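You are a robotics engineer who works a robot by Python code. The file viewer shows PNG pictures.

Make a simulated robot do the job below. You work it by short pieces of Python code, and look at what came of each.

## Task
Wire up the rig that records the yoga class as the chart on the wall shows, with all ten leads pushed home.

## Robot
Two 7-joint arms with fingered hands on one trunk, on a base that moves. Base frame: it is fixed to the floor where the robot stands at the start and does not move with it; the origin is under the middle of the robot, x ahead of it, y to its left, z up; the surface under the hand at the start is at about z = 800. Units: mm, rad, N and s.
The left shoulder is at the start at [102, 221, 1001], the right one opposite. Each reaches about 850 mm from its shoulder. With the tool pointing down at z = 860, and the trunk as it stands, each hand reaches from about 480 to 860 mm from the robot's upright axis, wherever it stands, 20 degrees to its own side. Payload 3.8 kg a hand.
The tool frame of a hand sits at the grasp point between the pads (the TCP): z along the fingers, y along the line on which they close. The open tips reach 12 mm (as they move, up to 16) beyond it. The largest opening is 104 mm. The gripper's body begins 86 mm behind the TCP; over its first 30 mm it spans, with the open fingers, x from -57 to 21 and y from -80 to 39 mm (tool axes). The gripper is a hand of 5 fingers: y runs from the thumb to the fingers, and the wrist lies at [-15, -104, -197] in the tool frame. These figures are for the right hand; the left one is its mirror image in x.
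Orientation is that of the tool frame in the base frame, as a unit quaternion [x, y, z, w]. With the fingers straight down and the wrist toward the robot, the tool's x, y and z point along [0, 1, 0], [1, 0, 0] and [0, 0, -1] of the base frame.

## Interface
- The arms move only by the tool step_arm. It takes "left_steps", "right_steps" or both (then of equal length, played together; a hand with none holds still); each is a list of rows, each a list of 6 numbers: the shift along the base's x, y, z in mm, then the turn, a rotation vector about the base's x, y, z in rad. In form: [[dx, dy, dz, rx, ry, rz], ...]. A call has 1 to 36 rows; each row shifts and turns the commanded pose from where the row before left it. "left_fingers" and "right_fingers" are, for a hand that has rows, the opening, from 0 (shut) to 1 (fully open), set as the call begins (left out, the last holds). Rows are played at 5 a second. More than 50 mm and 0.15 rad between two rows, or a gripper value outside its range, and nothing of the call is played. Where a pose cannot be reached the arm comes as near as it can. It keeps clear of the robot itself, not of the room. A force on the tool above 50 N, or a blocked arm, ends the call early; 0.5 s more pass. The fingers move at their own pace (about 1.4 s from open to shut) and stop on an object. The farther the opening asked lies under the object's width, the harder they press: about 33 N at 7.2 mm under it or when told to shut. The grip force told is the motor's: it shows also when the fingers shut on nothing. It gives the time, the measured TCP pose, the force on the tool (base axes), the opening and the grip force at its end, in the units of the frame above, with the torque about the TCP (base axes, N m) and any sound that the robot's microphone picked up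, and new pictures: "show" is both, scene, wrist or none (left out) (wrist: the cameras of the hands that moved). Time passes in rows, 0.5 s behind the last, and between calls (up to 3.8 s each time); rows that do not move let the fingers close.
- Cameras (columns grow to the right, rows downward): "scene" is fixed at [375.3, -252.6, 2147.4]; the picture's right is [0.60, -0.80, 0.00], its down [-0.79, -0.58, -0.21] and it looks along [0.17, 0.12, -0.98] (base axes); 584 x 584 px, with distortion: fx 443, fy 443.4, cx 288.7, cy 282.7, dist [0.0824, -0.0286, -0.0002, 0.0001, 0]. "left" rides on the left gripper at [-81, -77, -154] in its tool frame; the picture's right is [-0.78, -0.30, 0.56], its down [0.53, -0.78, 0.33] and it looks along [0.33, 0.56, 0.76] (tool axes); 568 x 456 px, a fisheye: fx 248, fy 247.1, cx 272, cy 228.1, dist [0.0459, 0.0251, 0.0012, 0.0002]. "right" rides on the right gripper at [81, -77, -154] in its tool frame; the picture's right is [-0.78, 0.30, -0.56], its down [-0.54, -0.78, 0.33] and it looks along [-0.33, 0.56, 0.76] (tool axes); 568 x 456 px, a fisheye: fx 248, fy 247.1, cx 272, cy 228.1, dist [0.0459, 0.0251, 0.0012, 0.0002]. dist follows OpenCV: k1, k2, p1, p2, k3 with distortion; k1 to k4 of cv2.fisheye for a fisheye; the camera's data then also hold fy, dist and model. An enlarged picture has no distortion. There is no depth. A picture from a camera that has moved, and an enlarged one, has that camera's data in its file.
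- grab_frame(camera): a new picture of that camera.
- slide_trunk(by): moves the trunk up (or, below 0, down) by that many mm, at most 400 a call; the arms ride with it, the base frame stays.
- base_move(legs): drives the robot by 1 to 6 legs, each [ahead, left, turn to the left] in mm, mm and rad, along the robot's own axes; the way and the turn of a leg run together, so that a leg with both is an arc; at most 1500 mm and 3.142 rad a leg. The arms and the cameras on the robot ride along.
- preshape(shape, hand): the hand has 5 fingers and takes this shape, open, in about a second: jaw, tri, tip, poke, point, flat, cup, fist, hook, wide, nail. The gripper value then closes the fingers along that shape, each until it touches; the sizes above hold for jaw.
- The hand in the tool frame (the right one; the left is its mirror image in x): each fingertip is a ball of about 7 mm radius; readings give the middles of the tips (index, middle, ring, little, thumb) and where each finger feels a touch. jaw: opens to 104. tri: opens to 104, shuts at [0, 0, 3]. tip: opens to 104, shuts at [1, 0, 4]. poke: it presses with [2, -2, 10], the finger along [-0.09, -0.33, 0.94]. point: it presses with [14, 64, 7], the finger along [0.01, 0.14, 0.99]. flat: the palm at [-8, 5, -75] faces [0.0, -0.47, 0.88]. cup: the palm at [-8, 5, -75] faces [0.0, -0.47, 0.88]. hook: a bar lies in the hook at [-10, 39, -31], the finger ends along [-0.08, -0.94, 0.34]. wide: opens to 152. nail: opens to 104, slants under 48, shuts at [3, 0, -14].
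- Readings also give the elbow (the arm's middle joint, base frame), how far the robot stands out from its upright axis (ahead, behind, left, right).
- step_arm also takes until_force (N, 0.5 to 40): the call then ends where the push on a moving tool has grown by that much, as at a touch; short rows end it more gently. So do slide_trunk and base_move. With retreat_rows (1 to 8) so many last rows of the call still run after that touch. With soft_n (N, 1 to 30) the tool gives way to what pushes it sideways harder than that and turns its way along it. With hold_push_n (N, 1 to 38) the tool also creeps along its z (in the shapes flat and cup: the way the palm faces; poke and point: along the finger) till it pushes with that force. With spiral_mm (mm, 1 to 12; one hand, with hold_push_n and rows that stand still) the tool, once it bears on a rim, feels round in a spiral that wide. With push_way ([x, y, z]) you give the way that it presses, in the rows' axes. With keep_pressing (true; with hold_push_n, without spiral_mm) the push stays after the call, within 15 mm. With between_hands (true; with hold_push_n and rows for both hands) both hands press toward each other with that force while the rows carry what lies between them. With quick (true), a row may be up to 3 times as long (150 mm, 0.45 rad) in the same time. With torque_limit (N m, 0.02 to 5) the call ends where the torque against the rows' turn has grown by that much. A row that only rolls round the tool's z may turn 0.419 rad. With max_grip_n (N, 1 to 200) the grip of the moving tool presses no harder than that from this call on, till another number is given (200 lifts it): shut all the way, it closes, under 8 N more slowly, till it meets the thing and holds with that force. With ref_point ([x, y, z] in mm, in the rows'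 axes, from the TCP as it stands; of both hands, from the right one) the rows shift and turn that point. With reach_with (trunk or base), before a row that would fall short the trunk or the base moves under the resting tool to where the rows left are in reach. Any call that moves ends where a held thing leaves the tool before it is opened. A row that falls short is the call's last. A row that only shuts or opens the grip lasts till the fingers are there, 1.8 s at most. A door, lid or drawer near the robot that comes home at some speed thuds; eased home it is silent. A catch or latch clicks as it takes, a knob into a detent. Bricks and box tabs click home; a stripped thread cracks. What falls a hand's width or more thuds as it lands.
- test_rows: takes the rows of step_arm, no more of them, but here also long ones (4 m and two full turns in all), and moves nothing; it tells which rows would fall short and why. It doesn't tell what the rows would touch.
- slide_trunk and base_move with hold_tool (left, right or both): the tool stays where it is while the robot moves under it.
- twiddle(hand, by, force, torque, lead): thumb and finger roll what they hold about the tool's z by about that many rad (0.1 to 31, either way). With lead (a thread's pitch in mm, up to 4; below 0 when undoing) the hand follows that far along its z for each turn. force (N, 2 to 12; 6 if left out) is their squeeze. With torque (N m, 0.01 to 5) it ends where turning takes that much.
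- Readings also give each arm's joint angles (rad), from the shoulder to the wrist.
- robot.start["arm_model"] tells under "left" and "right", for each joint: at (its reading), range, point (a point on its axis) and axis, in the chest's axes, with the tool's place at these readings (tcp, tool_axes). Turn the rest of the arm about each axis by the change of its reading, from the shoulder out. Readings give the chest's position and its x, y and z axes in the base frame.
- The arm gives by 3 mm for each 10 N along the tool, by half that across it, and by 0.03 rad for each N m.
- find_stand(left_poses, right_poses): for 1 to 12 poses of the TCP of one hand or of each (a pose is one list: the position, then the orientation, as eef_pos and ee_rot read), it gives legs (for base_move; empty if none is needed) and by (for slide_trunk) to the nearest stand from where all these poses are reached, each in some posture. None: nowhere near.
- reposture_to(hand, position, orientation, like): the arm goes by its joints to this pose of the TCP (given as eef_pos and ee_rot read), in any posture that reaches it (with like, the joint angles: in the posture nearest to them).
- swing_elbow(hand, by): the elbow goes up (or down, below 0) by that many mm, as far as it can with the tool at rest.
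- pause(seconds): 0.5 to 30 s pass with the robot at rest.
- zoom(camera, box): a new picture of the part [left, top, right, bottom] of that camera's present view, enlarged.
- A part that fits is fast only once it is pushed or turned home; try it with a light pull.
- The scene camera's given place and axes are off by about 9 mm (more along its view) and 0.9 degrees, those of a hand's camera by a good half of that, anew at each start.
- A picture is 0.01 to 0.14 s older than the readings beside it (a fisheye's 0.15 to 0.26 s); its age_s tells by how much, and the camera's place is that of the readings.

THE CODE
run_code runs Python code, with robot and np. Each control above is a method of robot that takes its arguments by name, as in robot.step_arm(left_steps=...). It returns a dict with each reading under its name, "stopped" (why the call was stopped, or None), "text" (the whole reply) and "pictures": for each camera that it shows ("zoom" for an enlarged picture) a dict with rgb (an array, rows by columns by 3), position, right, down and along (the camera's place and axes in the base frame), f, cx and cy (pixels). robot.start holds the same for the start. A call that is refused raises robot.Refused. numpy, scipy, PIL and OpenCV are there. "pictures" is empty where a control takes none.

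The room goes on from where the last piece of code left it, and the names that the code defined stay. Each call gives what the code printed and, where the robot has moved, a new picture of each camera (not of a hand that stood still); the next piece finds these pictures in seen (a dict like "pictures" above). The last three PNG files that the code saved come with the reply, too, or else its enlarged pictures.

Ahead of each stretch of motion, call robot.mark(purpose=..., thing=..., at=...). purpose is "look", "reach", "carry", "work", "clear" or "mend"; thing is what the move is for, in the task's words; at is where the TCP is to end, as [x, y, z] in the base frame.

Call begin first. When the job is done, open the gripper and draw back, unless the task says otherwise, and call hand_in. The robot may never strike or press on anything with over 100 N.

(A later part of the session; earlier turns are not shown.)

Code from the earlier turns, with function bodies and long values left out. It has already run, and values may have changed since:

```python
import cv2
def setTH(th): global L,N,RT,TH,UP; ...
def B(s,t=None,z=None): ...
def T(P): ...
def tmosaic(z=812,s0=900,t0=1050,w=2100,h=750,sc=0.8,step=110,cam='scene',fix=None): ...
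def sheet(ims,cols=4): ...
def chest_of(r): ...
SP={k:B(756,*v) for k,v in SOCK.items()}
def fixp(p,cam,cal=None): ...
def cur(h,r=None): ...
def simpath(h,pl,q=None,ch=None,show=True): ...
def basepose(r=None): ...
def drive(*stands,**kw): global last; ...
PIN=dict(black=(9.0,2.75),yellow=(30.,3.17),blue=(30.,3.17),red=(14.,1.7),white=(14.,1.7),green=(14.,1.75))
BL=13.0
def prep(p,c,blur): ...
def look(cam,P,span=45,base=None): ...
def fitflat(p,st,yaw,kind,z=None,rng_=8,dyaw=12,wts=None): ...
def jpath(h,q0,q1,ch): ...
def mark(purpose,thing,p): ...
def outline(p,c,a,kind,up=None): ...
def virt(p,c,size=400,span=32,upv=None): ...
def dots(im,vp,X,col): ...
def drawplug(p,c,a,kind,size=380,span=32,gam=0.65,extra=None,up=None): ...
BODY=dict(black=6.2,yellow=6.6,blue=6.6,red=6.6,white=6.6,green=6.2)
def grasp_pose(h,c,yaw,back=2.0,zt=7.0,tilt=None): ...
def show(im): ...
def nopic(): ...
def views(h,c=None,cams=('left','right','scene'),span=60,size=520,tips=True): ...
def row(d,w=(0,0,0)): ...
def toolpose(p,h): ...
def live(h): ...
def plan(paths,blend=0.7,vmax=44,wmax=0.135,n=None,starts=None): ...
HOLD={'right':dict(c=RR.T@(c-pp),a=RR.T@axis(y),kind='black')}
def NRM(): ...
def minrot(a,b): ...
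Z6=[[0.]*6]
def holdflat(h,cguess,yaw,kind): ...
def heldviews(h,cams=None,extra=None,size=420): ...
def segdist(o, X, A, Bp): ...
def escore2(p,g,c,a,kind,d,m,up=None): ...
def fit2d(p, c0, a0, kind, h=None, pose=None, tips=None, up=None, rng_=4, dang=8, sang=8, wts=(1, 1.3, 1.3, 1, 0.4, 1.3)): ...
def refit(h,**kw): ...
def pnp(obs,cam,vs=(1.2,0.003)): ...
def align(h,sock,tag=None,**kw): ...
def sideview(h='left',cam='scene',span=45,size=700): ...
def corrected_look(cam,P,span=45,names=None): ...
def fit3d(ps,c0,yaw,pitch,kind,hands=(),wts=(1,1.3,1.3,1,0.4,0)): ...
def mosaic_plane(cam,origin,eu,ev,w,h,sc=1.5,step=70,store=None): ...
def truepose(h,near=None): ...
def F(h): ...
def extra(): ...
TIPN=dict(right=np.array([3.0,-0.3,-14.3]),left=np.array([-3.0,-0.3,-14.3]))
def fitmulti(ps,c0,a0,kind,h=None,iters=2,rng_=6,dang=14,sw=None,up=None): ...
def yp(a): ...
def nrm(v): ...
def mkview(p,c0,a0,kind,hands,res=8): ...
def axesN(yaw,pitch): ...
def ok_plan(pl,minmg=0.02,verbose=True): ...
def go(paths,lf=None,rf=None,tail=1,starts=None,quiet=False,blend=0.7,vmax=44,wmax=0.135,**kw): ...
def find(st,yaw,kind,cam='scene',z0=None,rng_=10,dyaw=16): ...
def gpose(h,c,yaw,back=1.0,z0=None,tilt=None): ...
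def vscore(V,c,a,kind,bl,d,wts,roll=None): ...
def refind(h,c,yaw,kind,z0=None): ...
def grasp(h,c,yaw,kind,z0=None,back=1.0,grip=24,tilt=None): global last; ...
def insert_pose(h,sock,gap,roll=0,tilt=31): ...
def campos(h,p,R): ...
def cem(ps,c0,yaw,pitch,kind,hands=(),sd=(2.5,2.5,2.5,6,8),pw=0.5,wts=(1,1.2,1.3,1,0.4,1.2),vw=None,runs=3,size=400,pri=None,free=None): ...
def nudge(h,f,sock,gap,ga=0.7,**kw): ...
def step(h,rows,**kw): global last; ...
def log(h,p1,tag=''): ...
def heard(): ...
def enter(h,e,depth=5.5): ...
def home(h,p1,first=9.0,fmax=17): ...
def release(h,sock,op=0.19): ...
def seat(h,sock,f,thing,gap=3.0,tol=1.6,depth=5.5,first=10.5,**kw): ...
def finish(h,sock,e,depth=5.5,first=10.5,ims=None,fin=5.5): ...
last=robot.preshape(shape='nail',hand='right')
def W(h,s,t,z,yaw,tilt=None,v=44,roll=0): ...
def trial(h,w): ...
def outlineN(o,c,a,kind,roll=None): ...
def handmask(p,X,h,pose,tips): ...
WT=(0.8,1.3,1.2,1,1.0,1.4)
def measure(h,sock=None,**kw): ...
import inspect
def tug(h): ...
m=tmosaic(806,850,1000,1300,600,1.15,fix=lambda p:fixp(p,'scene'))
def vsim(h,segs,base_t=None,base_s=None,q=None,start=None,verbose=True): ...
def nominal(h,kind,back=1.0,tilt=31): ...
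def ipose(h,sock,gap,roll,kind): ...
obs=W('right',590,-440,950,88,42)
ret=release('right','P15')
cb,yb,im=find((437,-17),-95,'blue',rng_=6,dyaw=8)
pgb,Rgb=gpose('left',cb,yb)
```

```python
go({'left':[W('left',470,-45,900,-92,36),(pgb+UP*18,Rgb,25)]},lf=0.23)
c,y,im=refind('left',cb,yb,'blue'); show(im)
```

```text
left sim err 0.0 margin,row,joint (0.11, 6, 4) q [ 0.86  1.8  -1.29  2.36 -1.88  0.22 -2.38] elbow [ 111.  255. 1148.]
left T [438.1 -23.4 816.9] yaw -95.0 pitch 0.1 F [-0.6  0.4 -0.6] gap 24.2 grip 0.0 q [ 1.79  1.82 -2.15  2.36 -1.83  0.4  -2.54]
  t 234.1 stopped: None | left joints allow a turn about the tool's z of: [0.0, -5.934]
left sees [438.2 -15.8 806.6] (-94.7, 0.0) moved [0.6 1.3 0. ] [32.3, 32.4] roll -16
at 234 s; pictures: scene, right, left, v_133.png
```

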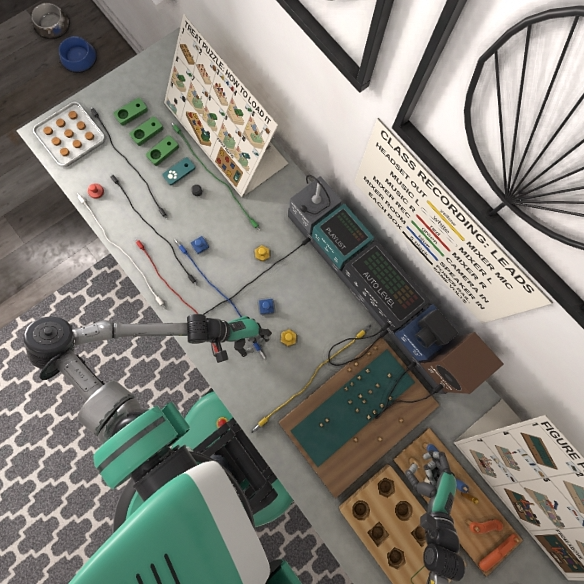

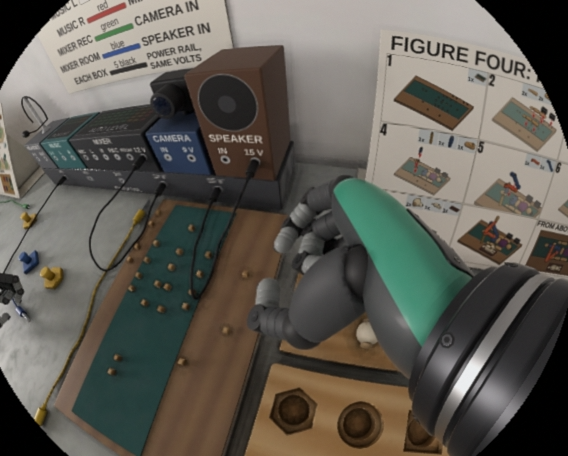

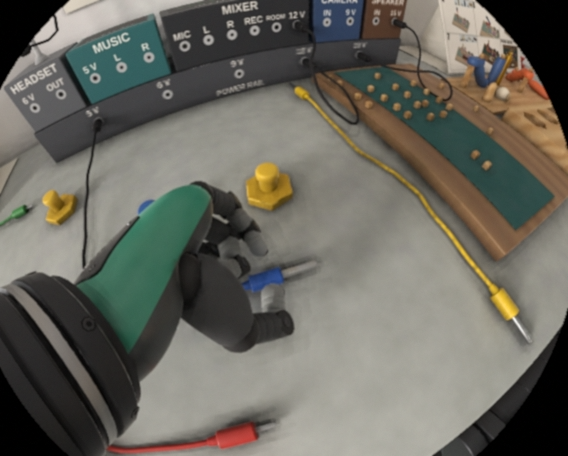

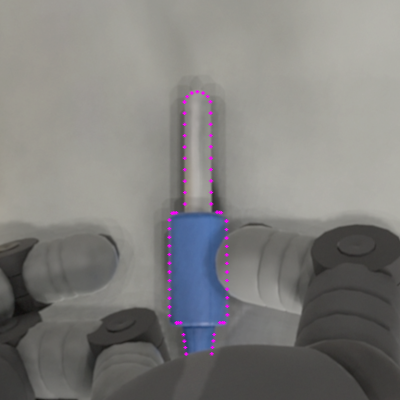

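```python
grasp('left',c,y,'blue')
p0,R0=live('left')
w1=[(p0+UP*16,R0,9),W('left',440,-5,890,-90,45,30),W('left',448,90,1085,-80,74),W('left',460,170,1255,-80,85),W('left',650,-15,1265,-88,85,32)]
mark('carry','blue lead to MIXER ROOM',ipose('left','ROOM',14,-28,'blue')[0])
go({'left':w1},tail=2,blend=1.0)
views('left',cams=('left','right','scene'),span=50,size=400)
```

```text
touch [ 2.2 -0.2  0.1] [-0.1  0.1  1.2] [[2.8, 21.3, -7.9], None, None, None, [1.8, -23.5, -6.7]] []
shut [1.9 0.2 0.1] [ 0.1 -0.2  3.4] gap 9.3 grip 21.4 [ -2.1   9.7 -13.2  -2.9 -13.8 -15.3] [[-1.4, 8.1, -10.7], None, None, None, [-1.8, -11.0, -11.8]] []
left sim err 7.4 margin,row,joint (0.0, 6, 7) q [ 1.52  1.21 -0.85  1.54 -0.78  0.83 -2.38] elbow [ 253.  228. 1108.]
left T [ 650.5  -14.5 1264.5] yaw -87.7 pitch 53.6 F [ 0.8 -0.3  0.1] gap 6.1 grip 10.4 q [ 2.04  1.28 -1.52  1.54 -0.46  0.73 -2.57]
  t 243.1 stopped: None | left_mean force: [-0.01, 0.41, -0.21] | left_touch: [[-2.8, 4.5, -12.8], -, -, -, [-2.8, -8.3, -14.0]] | right_mean force: [-0.2, -0.41, 0.04] | left joints allow a turn about the tool's z of: [0.175, -1.571]
at 243 s; pictures: scene, left, v_134.png
```

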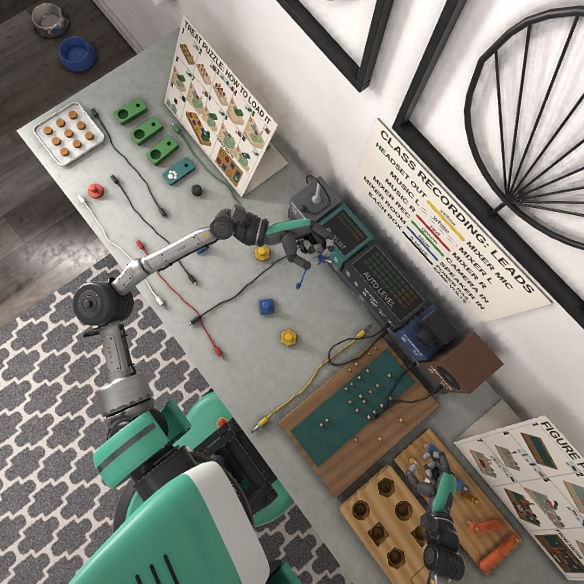

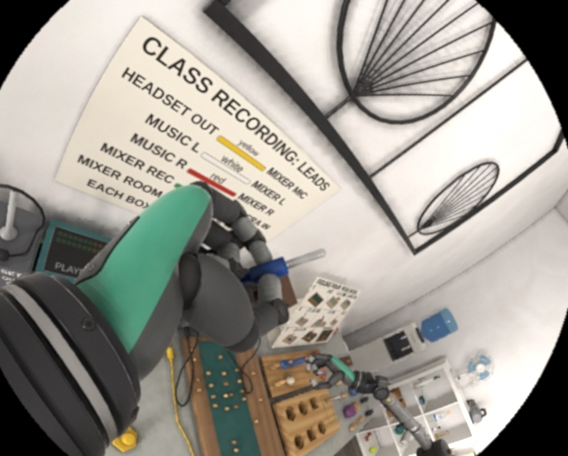

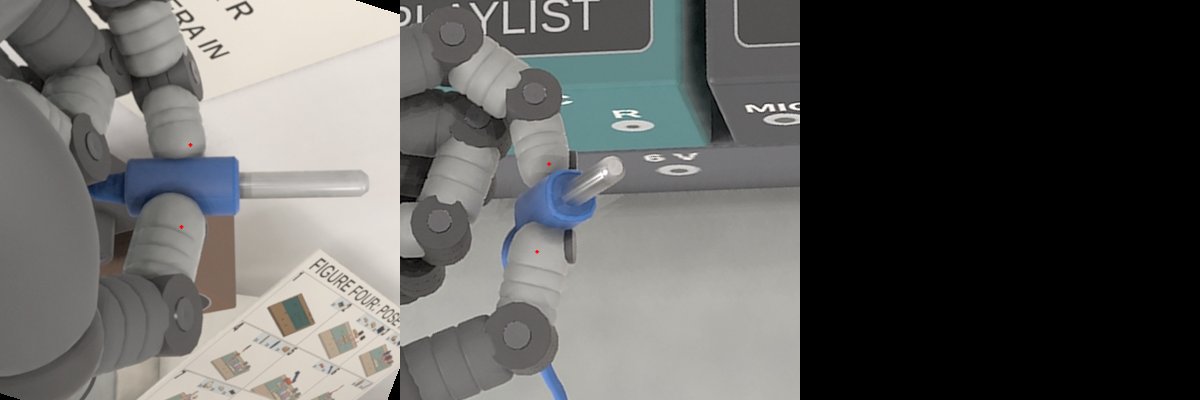

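```python
ims=[]
for cam in('scene','right'):
    P=B(650,20,890); p=look(cam,P,span=110); im,vp=virt(p,P,560,110,upv=N if cam=='scene' else UP); dots(im,vp,[P,P-UP*45,P-UP*90],(255,0,0)); ims.append(im)
show(sheet(ims,2))
pi_,Ri=ipose('left','ROOM',14,-28,'blue')
w2=[W('left',655,-20,1195,-88,85,25),W('left',655,-100,1130,-78,74,30),W('left',640,-200,1030,-45,52,roll=-8),(pi_-N*35+UP*25,Ri,36),(pi_,Ri,14)]
print(T(pi_)); trial('left',w2)
```

```text
[ 713.81 -174.46  889.62]
left sim err 0.0 margin,row,joint (0.35, 12, 4) q [ 1.8   0.46 -1.75  1.45 -1.96  1.39 -0.22] elbow [ 402.   66. 1128.]
    24 every row is in reach | left fingertips at the last pose, as now bent (base frame): [[644.0, -337.0, 896.0], [614.0, -323.0, 933.0],
at 245 s; pictures: scene, v_135.png
```

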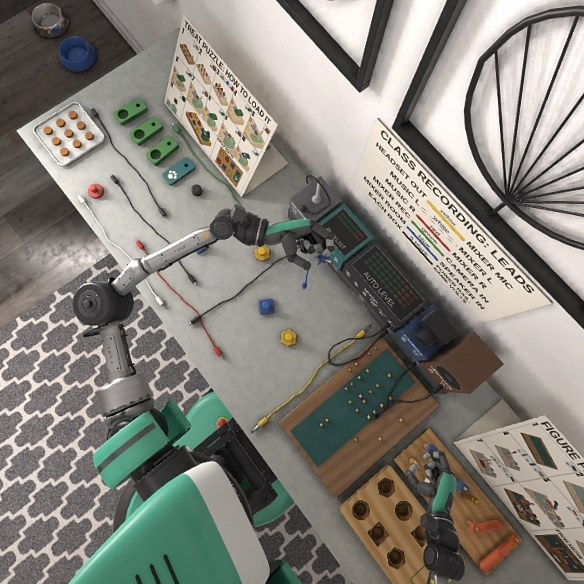

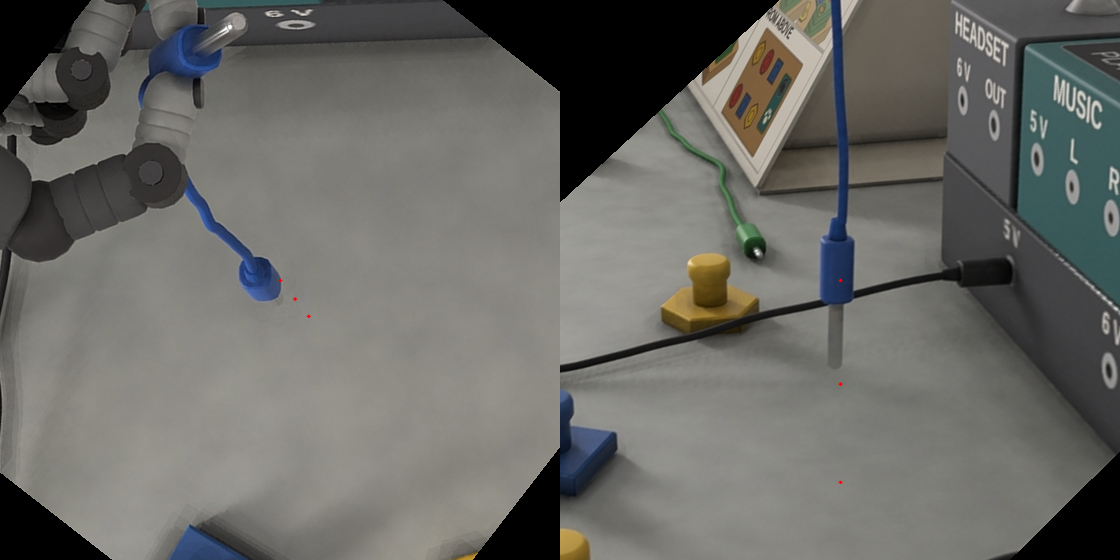

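```python
w2=[W('left',655,-32,1210,-88,85,25),W('left',655,-115,1135,-78,74,26),W('left',645,-205,1030,-45,52,36,roll=-8),(pi_-N*35+UP*25,Ri,36),(pi_+UP*3,Ri,14)]
go({'left':w2},tail=2)
f=measure('left','ROOM',sd=(1.3,1.3,1.6,3,6))
show(sheet(f['ims'],3))
```

```text
left sim err 0.0 margin,row,joint (0.37, 12, 4) q [ 1.81  0.46 -1.75  1.46 -1.95  1.4  -0.23] elbow [ 402.   66. 1130.]
left T [ 711.6 -175.4  891.1] yaw -0.9 pitch -1.6 F [-0.1 -0.7  0.6] gap 6.1 grip 10.8 q [ 1.98  0.42 -1.99  1.47 -1.79  1.26 -0.17]
  t 250.6 stopped: None | left_mean force: [-0.01, 0.05, -0.02] | left_touch: [[-2.8, 4.7, -12.2], -, -, -, [-3.0, -6.6, -12.9]] | right_mean force: [0.2, 0.35, 0.08] | left joints allow a turn about the tool's z of: [1.222, -6.283]
left rings [8, None, 7] scores [61.5, 61.4, 63.1] change [-0.4 -0.8  1.1] yaw,pitch (-1.3, 9.2) was (0.2, 0.1) in hand [ -3.1  -2.8 -12. ] [-0.93 -0.1   0.37]
   socket - tip (s,t,z) [15.55  2.19 -8.52]
at 251 s; pictures: scene, left, v_139.png
```

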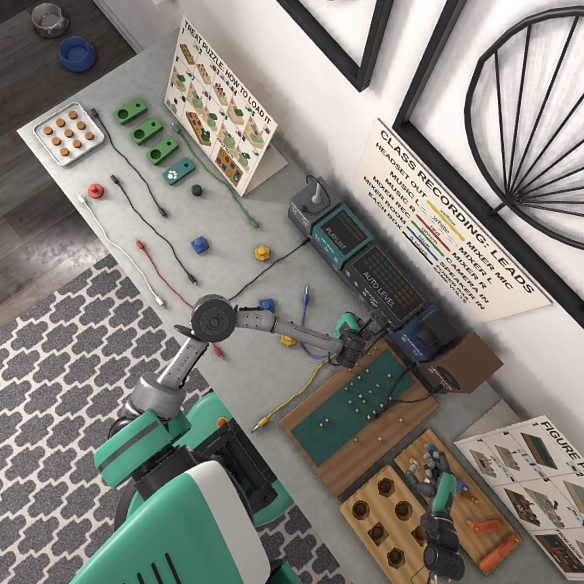

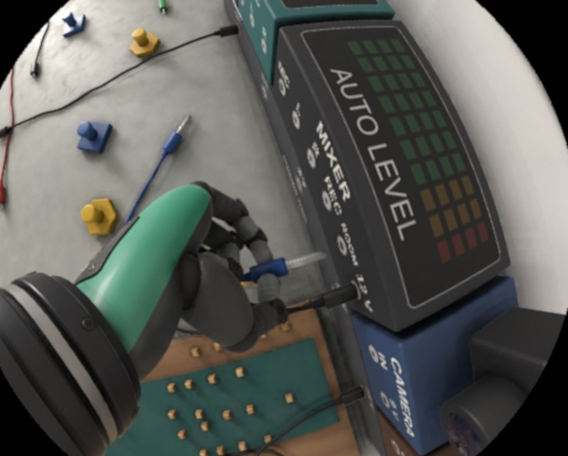

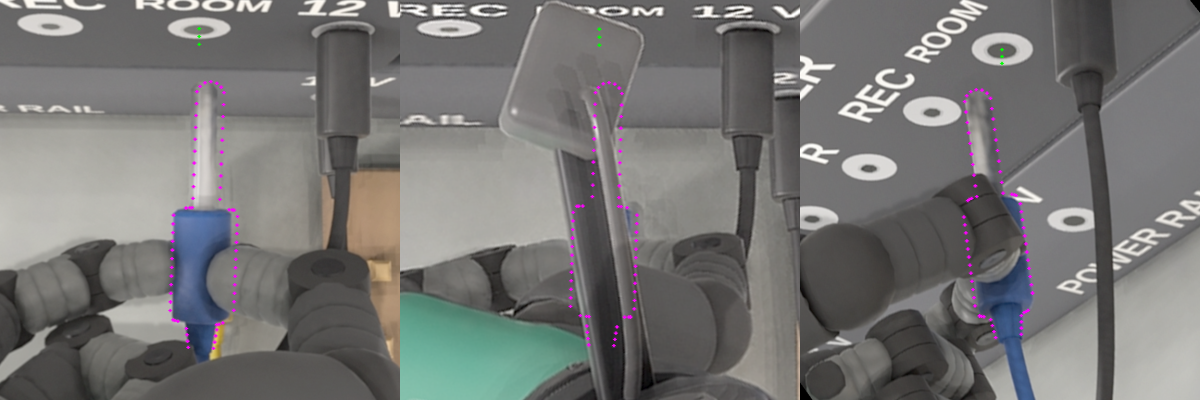

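```python
LR=('left','right')
f=measure('left','ROOM',cams=LR,sd=(1,1,1,2,3))
mark('work','blue lead into MIXER ROOM',f['tp']+N*(f['e'][0]+30))
nudge('left',f,'ROOM',3.0,0.9)
f=measure('left','ROOM',cams=LR,sd=(1,1,1,2,2))
show(sheet(f['ims'],2))
```

```text
left rings [8, 7] scores [49.4, 50.5, 49.9] change [0.1 0.2 0. ] yaw,pitch (-1.4, 9.1) was (-1.3, 9.2) in hand [ -3.2  -2.6 -12. ] [-0.92 -0.1   0.37]
   socket - tip (s,t,z) [15.41  2.01 -8.47]
left T [ 723.1 -174.3  889.6] yaw 0.7 pitch -9.8 F [ 0.4 -0.4 -1. ] gap 6.1 grip 11.0 q [ 1.94  0.34 -1.94  1.25 -1.64  1.35 -0.35]
  t 252.1 stopped: None | left_mean force: [-0.31, -0.1, -0.45] | left_touch: [[-2.6, 4.9, -11.7], -, -, -, [-3.0, -6.0, -13.3]] | right_mean force: [0.03, 0.34, -0.18] | left joints allow a turn about the tool's z of: [1.571, -6.283]
left rings [4, 5] scores [46.3, 46.3, 46.3] change [-0.2  0.4  0. ] yaw,pitch (1.8, 3.7) was (0.3, 0.9) in hand [ -3.1  -2.2 -12.3] [-0.94 -0.1   0.32]
   socket - tip (s,t,z) [ 3.46 -0.9  -2.07]
at 252 s; pictures: scene, left, v_146.png
```

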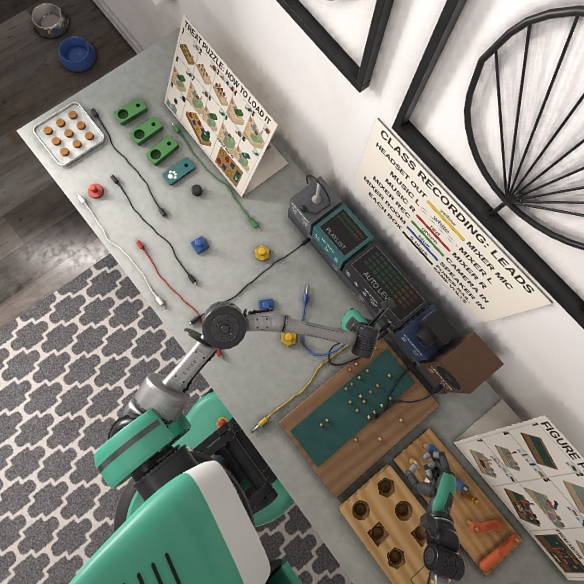

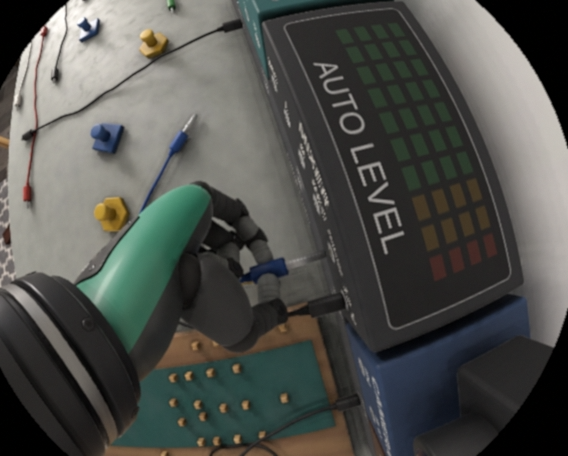

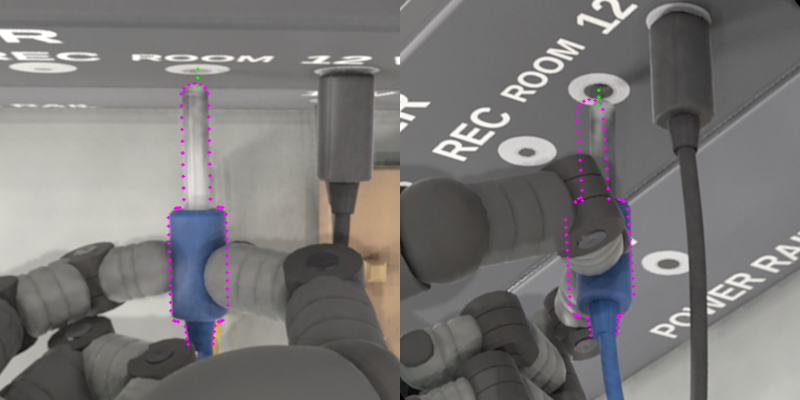

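```python
def closeup(sock,cams=('left','right'),span=20,size=600,back=10,f=None,lo=2,hi=98):
    ims=[]; vps=[]; P=SP[sock]-N*back
    for cam in cams:
        p=corrected_look(cam,P,span*1.3)
        if p is None: continue
        im,vp=virt(p,P,size,span,upv=N); g=cv2.GaussianBlur(im,(0,0),1.2).astype(float); a,b=np.percentile(g.mean(2),[lo,hi]); im=(255*np.clip((g-a)/(b-a),0,1)**0.7).astype('uint8')
        dots(im,vp,[SP[sock]-NRM()*k for k in np.arange(0,31,3)],(0,255,0))
        for dz in(-2,2): dots(im,vp,[SP[sock]-NRM()*k+(UP if abs(vp['along'][2])<0.7 else L)*dz for k in np.arange(0,31,6)],(255,0,0) if dz>0 else (0,128,255))
        ims.append(im); vps.append(vp)
    show(sheet(ims,len(ims))); return vps
vps=closeup('ROOM',back=14,span=24)
print(WT)
```

```text
(0.8, 1.3, 1.2, 1, 1.0, 1.4)
at 252 s; pictures: v_149.png
```

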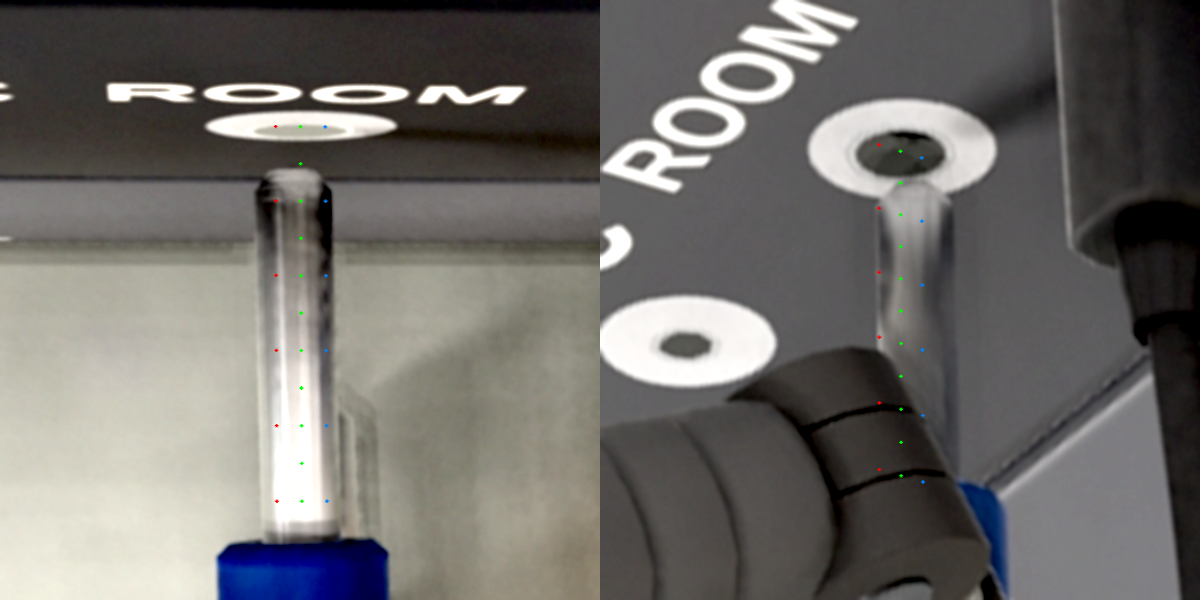

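```python
ESC=np.array([0.22,0.07,0.22,0.22,0.2,0.10])
def vscore(V,c,a,kind,bl,d,wts,roll=None):
    if bl not in V['cache']: V['cache'][bl]=cv2.GaussianBlur(V['g'],(0,0),bl*V['res'])
    g=V['cache'][bl]; vp=V['vp']; X,Nn,lab=outlineN(vp['position'],c,a,kind,roll)
    def px(Y): q=(Y-vp['position'])@V['R']; return (q[...,0]/q[...,2]*vp['f']+vp['cx']).astype(np.float32),(q[...,1]/q[...,2]*vp['f']+vp['cy']).astype(np.float32)
    sm=lambda G,Y: cv2.remap(G,*px(Y),cv2.INTER_LINEAR,borderMode=cv2.BORDER_REPLICATE)
    o,i=sm(g,X+d*Nn),sm(g,X-d*Nn)
    e=np.tanh(np.linalg.norm(o-i,axis=2)/ESC[lab])
    pin=(lab==1)|(lab==5)
    o2=sm(g,X+(d+0.9)*Nn); e=np.where(pin,e*(1-0.7*np.tanh(np.linalg.norm(o2-o,axis=2)/0.07)),e)
    if kind in COLS:
        ch=lambda G:G-G.mean(-1,keepdims=True); cv_=COLS[kind]; bd=(lab==0)|(lab==2)|(lab==3)|(lab==4)
        e=np.where(bd,0.35*e+0.85*np.tanh(np.maximum(0,(ch(i)-ch(o))@cv_)/0.09),e)
    return (e*sm(V['mask'],X)*np.array(wts)[lab]).sum(1)
_n=lambda v:(np.array(v,float)-np.mean(v))/np.linalg.norm(np.array(v,float)-np.mean(v))
COLS={'blue':_n([0.35,0.5,0.75]),'red':_n([0.8,0.45,0.42]),'green':_n([0.45,0.68,0.45]),'yellow':_n([0.85,0.75,0.35])}
Hs=dict(HOLD['left'])
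f2=measure('left','ROOM',cams=LR,sd=(1,1,1.5,2,3),update=False)
show(sheet(f2['ims'],2))
```

```text
left rings [4, 5] scores [59.0, 59.0, 59.0] change [-0.  -0.  -0.3] yaw,pitch (1.8, 3.9) was (1.8, 3.7) in hand [ -3.   -2.1 -12.1] [-0.94 -0.1   0.31]
   socket - tip (s,t,z) [ 3.49 -0.84 -1.89]
at 252 s; pictures: v_153.png
```

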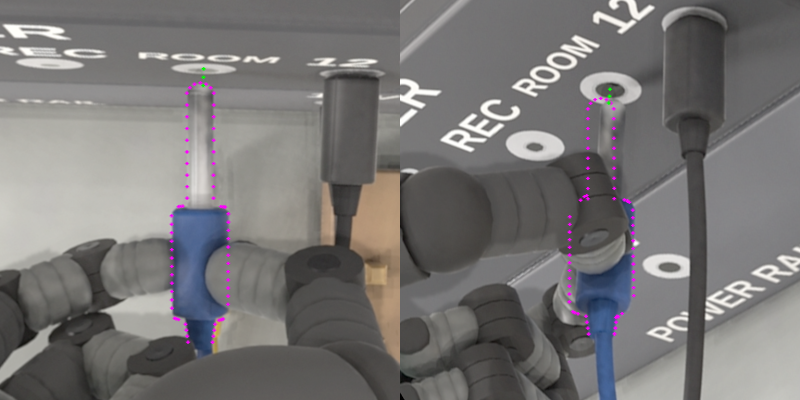

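```python
import time; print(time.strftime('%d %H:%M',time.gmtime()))
def ray(vp,u,v): d=vp['along']+vp['right']*(u-vp['cx'])/vp['f']+vp['down']*(v-vp['cy'])/vp['f']; return d/np.linalg.norm(d)
def manual(h,sock,vps,pts,size=600,update=True):
    # pts: per view (x_tip,y_tip,x_back,y_back) in the sheet; the first view gives the tip's depth
    ns=[];ds=[]
    for k,(vp,q) in enumerate(zip(vps,pts)):
        n=np.cross(ray(vp,q[0]-k*size,q[1]),ray(vp,q[2]-k*size,q[3])); n/=np.linalg.norm(n); ns.append(n); ds.append(n@vp['position'])
    a=np.linalg.svd(np.array(ns))[2][-1]; a*=np.sign(a@N)
    vp=vps[0]; r=ray(vp,pts[0][0],pts[0][1]); n3=np.cross(r,vp['right']); n3/=np.linalg.norm(n3)
    tip=np.linalg.lstsq(np.array(ns+[n3]),np.array(ds+[n3@vp['position']]),rcond=None)[0]
    H=HOLD[h]; c=tip-a*(BL+PIN[H['kind']][0]); tp,tR,nr=truepose(h)
    g=dict(c=c,a=a,tip=tip,tp=tp,tR=tR,e=T(SP[sock]-tip)); print('manual: socket - tip',g['e'].round(2),'yaw,pitch',yp(a),'in hand',(tR.T@(c-tp)).round(1),(tR.T@a).round(3))
    if update: H['c'],H['a']=tR.T@(c-tp),tR.T@a
    return g
g=manual('left','ROOM',vps,[(294,169,301,535),(916,181,921,450)])
V=f2['Vs'][1]; show(np.concatenate([V['im'],(V['im']*V['mask'][...,None]).astype('uint8')],1))
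for ff in(f2,g): print([vscore(V,ff['c'][None],ff['a'][None],'blue',0.2,0.35,WT,np.array([f2['roll']])) for V in f2['Vs']])
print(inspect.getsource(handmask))
```

```text
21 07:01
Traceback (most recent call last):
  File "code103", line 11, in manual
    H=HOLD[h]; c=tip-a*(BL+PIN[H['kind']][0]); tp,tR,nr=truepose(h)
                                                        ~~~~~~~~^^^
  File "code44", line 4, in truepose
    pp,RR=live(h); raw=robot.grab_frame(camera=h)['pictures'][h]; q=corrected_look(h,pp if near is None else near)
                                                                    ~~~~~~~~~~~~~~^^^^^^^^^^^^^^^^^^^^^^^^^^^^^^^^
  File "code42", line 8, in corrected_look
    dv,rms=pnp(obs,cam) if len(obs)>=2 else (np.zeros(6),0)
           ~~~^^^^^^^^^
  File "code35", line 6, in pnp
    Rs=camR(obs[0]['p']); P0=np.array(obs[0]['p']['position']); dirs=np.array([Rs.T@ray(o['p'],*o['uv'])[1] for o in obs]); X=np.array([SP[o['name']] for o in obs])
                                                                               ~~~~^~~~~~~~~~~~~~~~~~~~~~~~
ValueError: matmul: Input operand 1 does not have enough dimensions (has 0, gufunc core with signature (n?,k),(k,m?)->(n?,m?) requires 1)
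at 252 s; pictures: 1888_zoom.png, 1889_zoom.png, 1890_zoom.png
```

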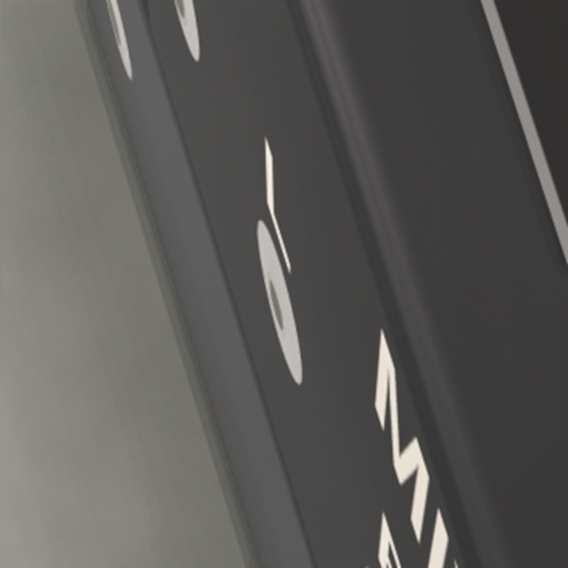

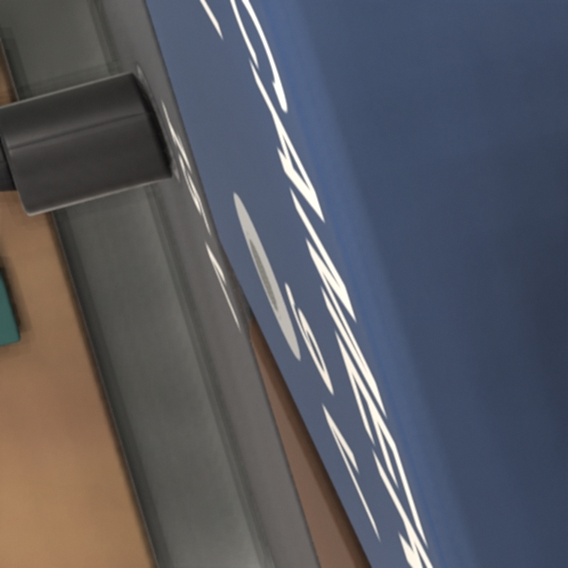

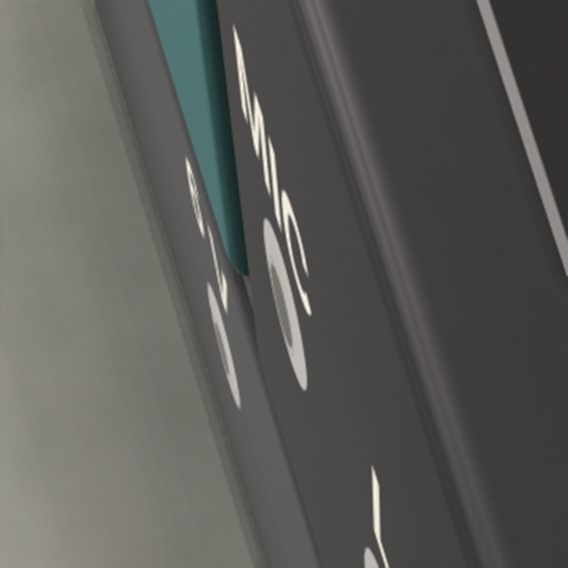

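```python
import linecache
src={k:''.join(v[2]) for k,v in linecache.cache.items() if k.startswith('code') and len(v)==4}
import ast
def olddef(name):
    out=[]
    for k in sorted(src,key=lambda k:int(k[4:])):
        try: tr=ast.parse(src[k])
        except Exception: continue
        for nd in tr.body:
            if isinstance(nd,ast.FunctionDef) and nd.name==name: out.append((k,ast.get_source_segment(src[k],nd)))
    return out
for k,s_ in olddef('ray'): print(k,s_)
for nm in('closeup','manual','nominal','ipose','vsim','olddef'): print(nm,[k for k,_ in olddef(nm)])
vray=ray
exec(olddef('ray')[-2][1] if olddef('ray')[-1][0]=='code103' else olddef('ray')[-1][1])
exec(olddef('manual')[-1][1].replace('ray(','vray('))
g=manual('left','ROOM',vps,[(294,169,301,535),(916,181,921,450)])
V=f2['Vs'][1]; show(np.concatenate([V['im'],(V['im']*V['mask'][...,None]).astype('uint8')],1))
for ff in(f2,g): print([vscore(V,ff['c'][None],ff['a'][None],'blue',0.2,0.35,WT,np.array([f2['roll']])) for V in f2['Vs']])
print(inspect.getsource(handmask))
```

```text
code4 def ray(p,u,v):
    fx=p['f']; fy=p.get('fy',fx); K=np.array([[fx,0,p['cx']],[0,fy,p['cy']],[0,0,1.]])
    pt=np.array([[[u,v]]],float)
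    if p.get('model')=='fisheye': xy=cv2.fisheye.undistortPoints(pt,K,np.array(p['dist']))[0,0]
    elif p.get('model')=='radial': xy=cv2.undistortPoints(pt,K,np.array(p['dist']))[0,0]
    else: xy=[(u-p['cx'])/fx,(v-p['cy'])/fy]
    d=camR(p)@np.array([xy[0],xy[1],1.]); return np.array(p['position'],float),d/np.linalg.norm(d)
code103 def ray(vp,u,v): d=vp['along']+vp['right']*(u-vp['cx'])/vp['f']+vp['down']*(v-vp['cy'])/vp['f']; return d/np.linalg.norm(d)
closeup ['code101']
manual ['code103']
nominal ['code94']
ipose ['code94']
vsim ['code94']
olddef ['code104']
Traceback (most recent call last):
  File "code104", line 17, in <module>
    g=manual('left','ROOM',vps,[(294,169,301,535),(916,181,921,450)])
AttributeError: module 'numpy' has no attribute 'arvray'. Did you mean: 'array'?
at 252 s; pictures: none, as the robot has not moved
```

```python
import re
exec(re.sub(r'\bray\(','vray(',olddef('manual')[-1][1]))
g=manual('left','ROOM',vps,[(294,169,301,535),(916,181,921,450)])
V=f2['Vs'][1]; show(np.concatenate([V['im'],(V['im']*V['mask'][...,None]).astype('uint8')],1))
for ff in(f2,g): print([vscore(V,ff['c'][None],ff['a'][None],'blue',0.2,0.35,WT,np.array([f2['roll']])) for V in f2['Vs']])
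```

```text
manual: socket - tip [ 3.25 -0.36  1.74] yaw,pitch (1.1, 0.3) in hand [ -2.9  -1.7 -11.2] [-0.93 -0.08  0.37]
[array([35.53]), array([23.47])]
[array([35.4]), array([19.86])]
at 252 s; pictures: v_156.png
```

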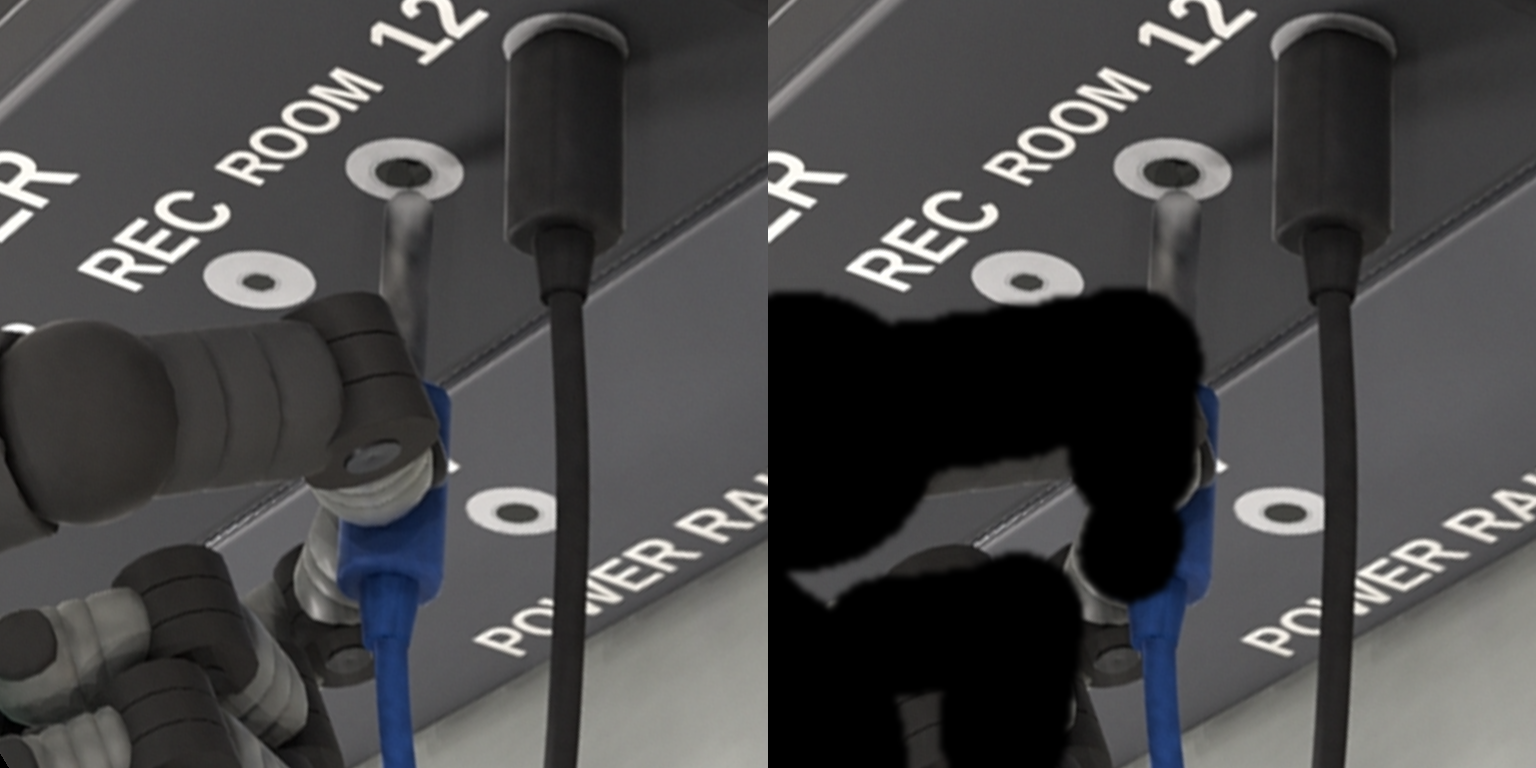

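```python
def slide(h,p1,d,per=3.5,tag='slide'):
    n=NRM(); k=max(1,int(np.ceil(d/per))); step(h,[row(n*d/k)]*k+Z6*2); log(h,p1,tag+' %.1f'%d)
def endviews(h,sock,ims=None):
    ims=list(ims or []); pp=SP[sock]-N*14
    for cam in(h,'scene','left' if h=='right' else 'right'):
        p=look(cam,pp,span=36)
        if p is not None: ims.append((255*(virt(p,pp,400,36,upv=N)[0]/255.)**0.65).astype('uint8'))
    show(sheet(ims,3))
print(robot.test_rows(left_steps=[row(NRM()*22)]*2)['text'][:80])
p1=enter('left',np.array([3.25,-0.36,1.25]),6.0)
if -F('left')[0]<5.5 and np.linalg.norm(F('left')[1:])<4.5: slide('left',p1,14)
endviews('left','ROOM')
```

```text
every row is in reach
left fingertips at the last pose, as now bent (base frame)
enter 9.2 [8.3 0.8 1.1] F [-0.1 -0.5 -0. ] gap 6.1 grip 11.1 [ -3.6   9.8 -12.9  -1.4 -13.2 -15.8] []
slide 14.0 [20.9  0.5  1.9] F [-3.7 -0.4  0.1] gap 5.7 grip 24.0 [ -3.6   9.8 -12.9  -1.9 -12.5 -16.4] []
at 255 s; pictures: scene, left, v_157.png
```

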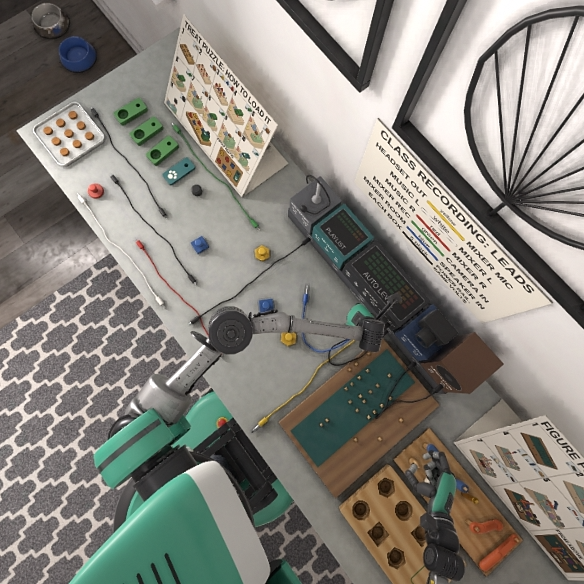

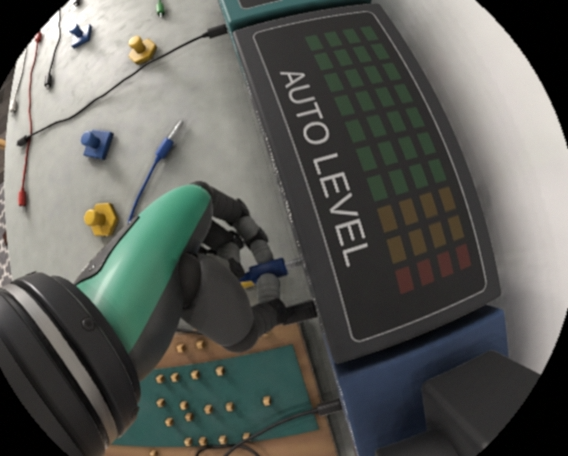

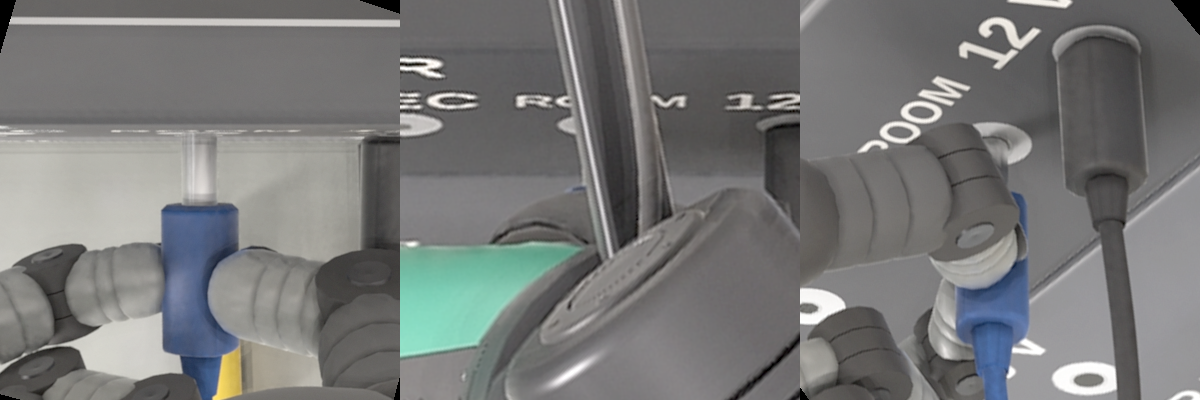

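```python
slide('left',p1,9)
ok=home('left',p1,7.5)
if ok: tug('left')
endviews('left','ROOM')
```

```text
slide 9.0 [29.   0.9  2. ] F [-9.3 -0.2 -0.1] gap 5.8 grip 23.3 [ -2.6   8.7 -13.5  -0.6 -11.6 -17.2] []
push [34.6 -0.3  2.9] F [-10.4   0.7   0.2] gap 5.8 grip 23.7 [ -2.6   8.7 -13.5  -0.6 -11.6 -17.2] ['heard: snap']
tug [-1.5  0.3 -0.8] F [ 4.2 -0.5  0.6] gap 5.5 grip 24.9 [ -4.1   9.8 -13.4  -2.5 -12.2 -16.5] []
at 258 s; pictures: scene, left, v_158.png
```

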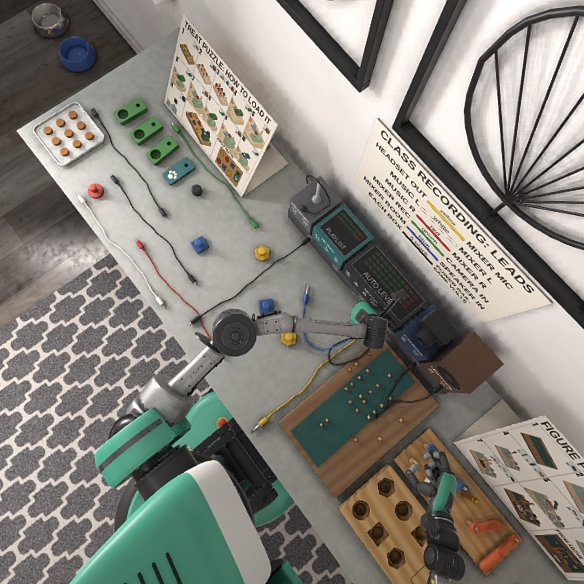

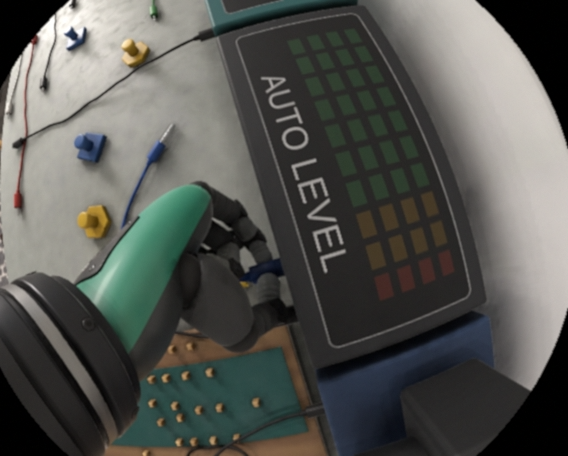

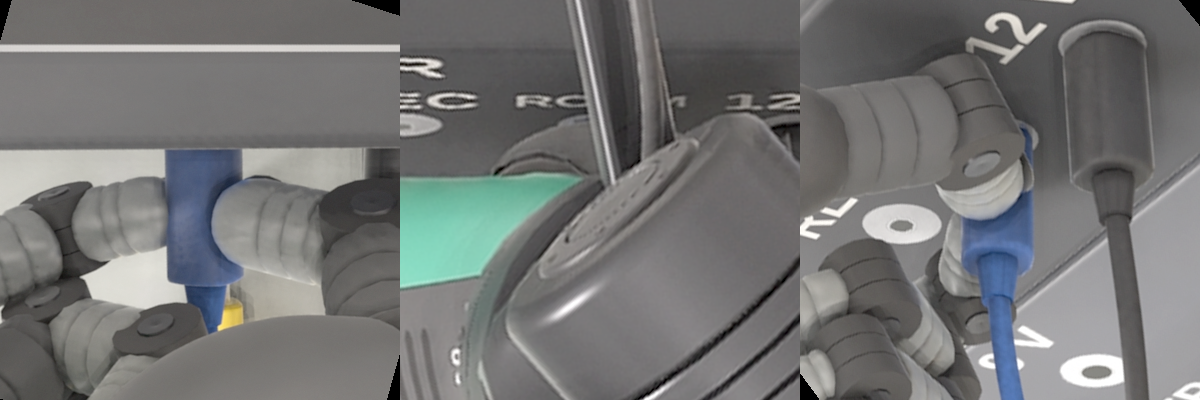

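```python
side=W('left',570,150,985,-88,42)
mark('clear','blue lead at MIXER ROOM',side[0])
ret=release('left','ROOM')
go({'left':ret+[W('left',640,-90,985,-35,36,roll=-10),side]},lf=0.23,tail=0)
cb,yb,im=find((650,-5),50,'blue',rng_=22,dyaw=25); show(im)
pgb,Rgb=gpose('right',cb,yb); 
vsim('right',[('pick',[W('right',590,-250,965,80,38),(pgb+UP*70-L*30,Rgb),(pgb,Rgb)])],-200,70)
```

```text
released [0.1 0.2 0.4] 22.0 []
left sim err 41.7 margin,row,joint (0.0, 18, 7) q [ 1.56  1.66 -1.38  1.64 -0.83  0.91 -3.  ] elbow [ 133.  255. 1119.]
left T [568.7 148.2 986.3] yaw -87.6 pitch 11.2 F [-0.6  0.2 -0.5] gap 24.3 grip 0.1 q [ 2.87  1.75 -2.54  1.66 -1.07  1.03 -3.  ]
  t 264.2 stopped: None | left joints allow a turn about the tool's z of: [0.0, -2.443]
scene blue [644.6   5.1 806.6] 41.3 score 32.6
pick     15 right sim err 9.5 margin,row,joint (0.0, 14, 2) q [ 1.54 -0.4  -1.9   0.85 -2.41  1.34 -0.58] elbow [ 378. -284. 1052.]
          sh-wrist 338..590
at 264 s; pictures: scene, left, v_159.png
```

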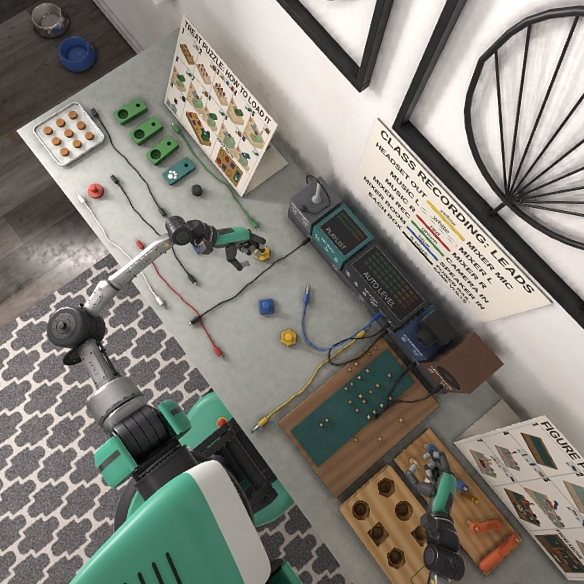

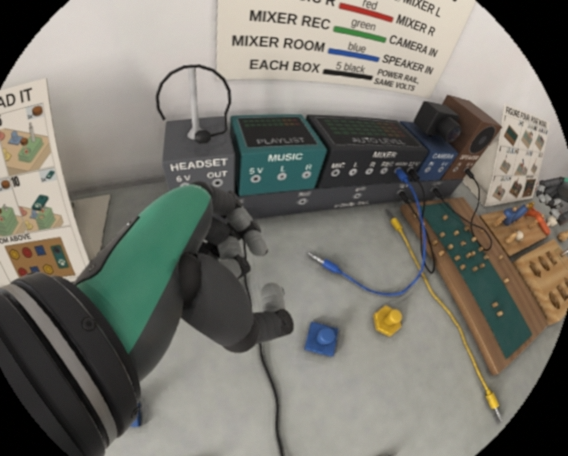

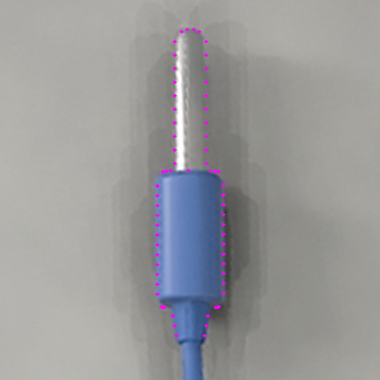

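```python
mark('reach','blue lead, free plug',pgb)
drive((72,-150))
go({'right':[W('right',590,-200,965,72,38),W('right',625,-30,905,48,32),(pgb+UP*18,Rgb,25)]},rf=0.23)
c,y,im=refind('right',cb,yb,'blue'); show(im)
```

```text
base [  67. -151.] -0.03
left T [571.5 251.9 987.3] yaw -87.7 pitch 11.1 F [-0.2 -0.1  0.6] gap 24.3 grip 0.1 q [ 2.87  1.75 -2.54  1.66 -1.07  1.03 -3.  ]
right T [ 584.  -391.1  953.6] yaw 87.9 pitch 10.8 F [ 0.2  0.1 -0.1] gap 22.5 grip 0.1 q [ 2.34  1.49 -2.27  2.02 -1.31  0.54 -2.5 ]
  t 266.1 stopped: None | 
right sim err 0.0 margin,row,joint (0.2, 16, 2) q [ 1.66 -0.2  -1.92  1.18 -2.35  1.39 -0.49] elbow [ 407. -289. 1080.]
right T [647.9   7.1 816.6] yaw 41.3 pitch -0.0 F [-0.   0.5  0.7] gap 23.7 grip 0.1 q [ 1.54 -0.17 -1.78  1.18 -2.52  1.46 -0.58]
  t 270.0 stopped: None | right joints allow a turn about the tool's z of: [0.698, -1.047]
right sees [644.9   5.9 806.6] (41.9, 0.0) moved [ 0.3  0.8 -0. ] [42.0, 42.0] roll 26
at 270 s; pictures: scene, right, left, v_160.png
```

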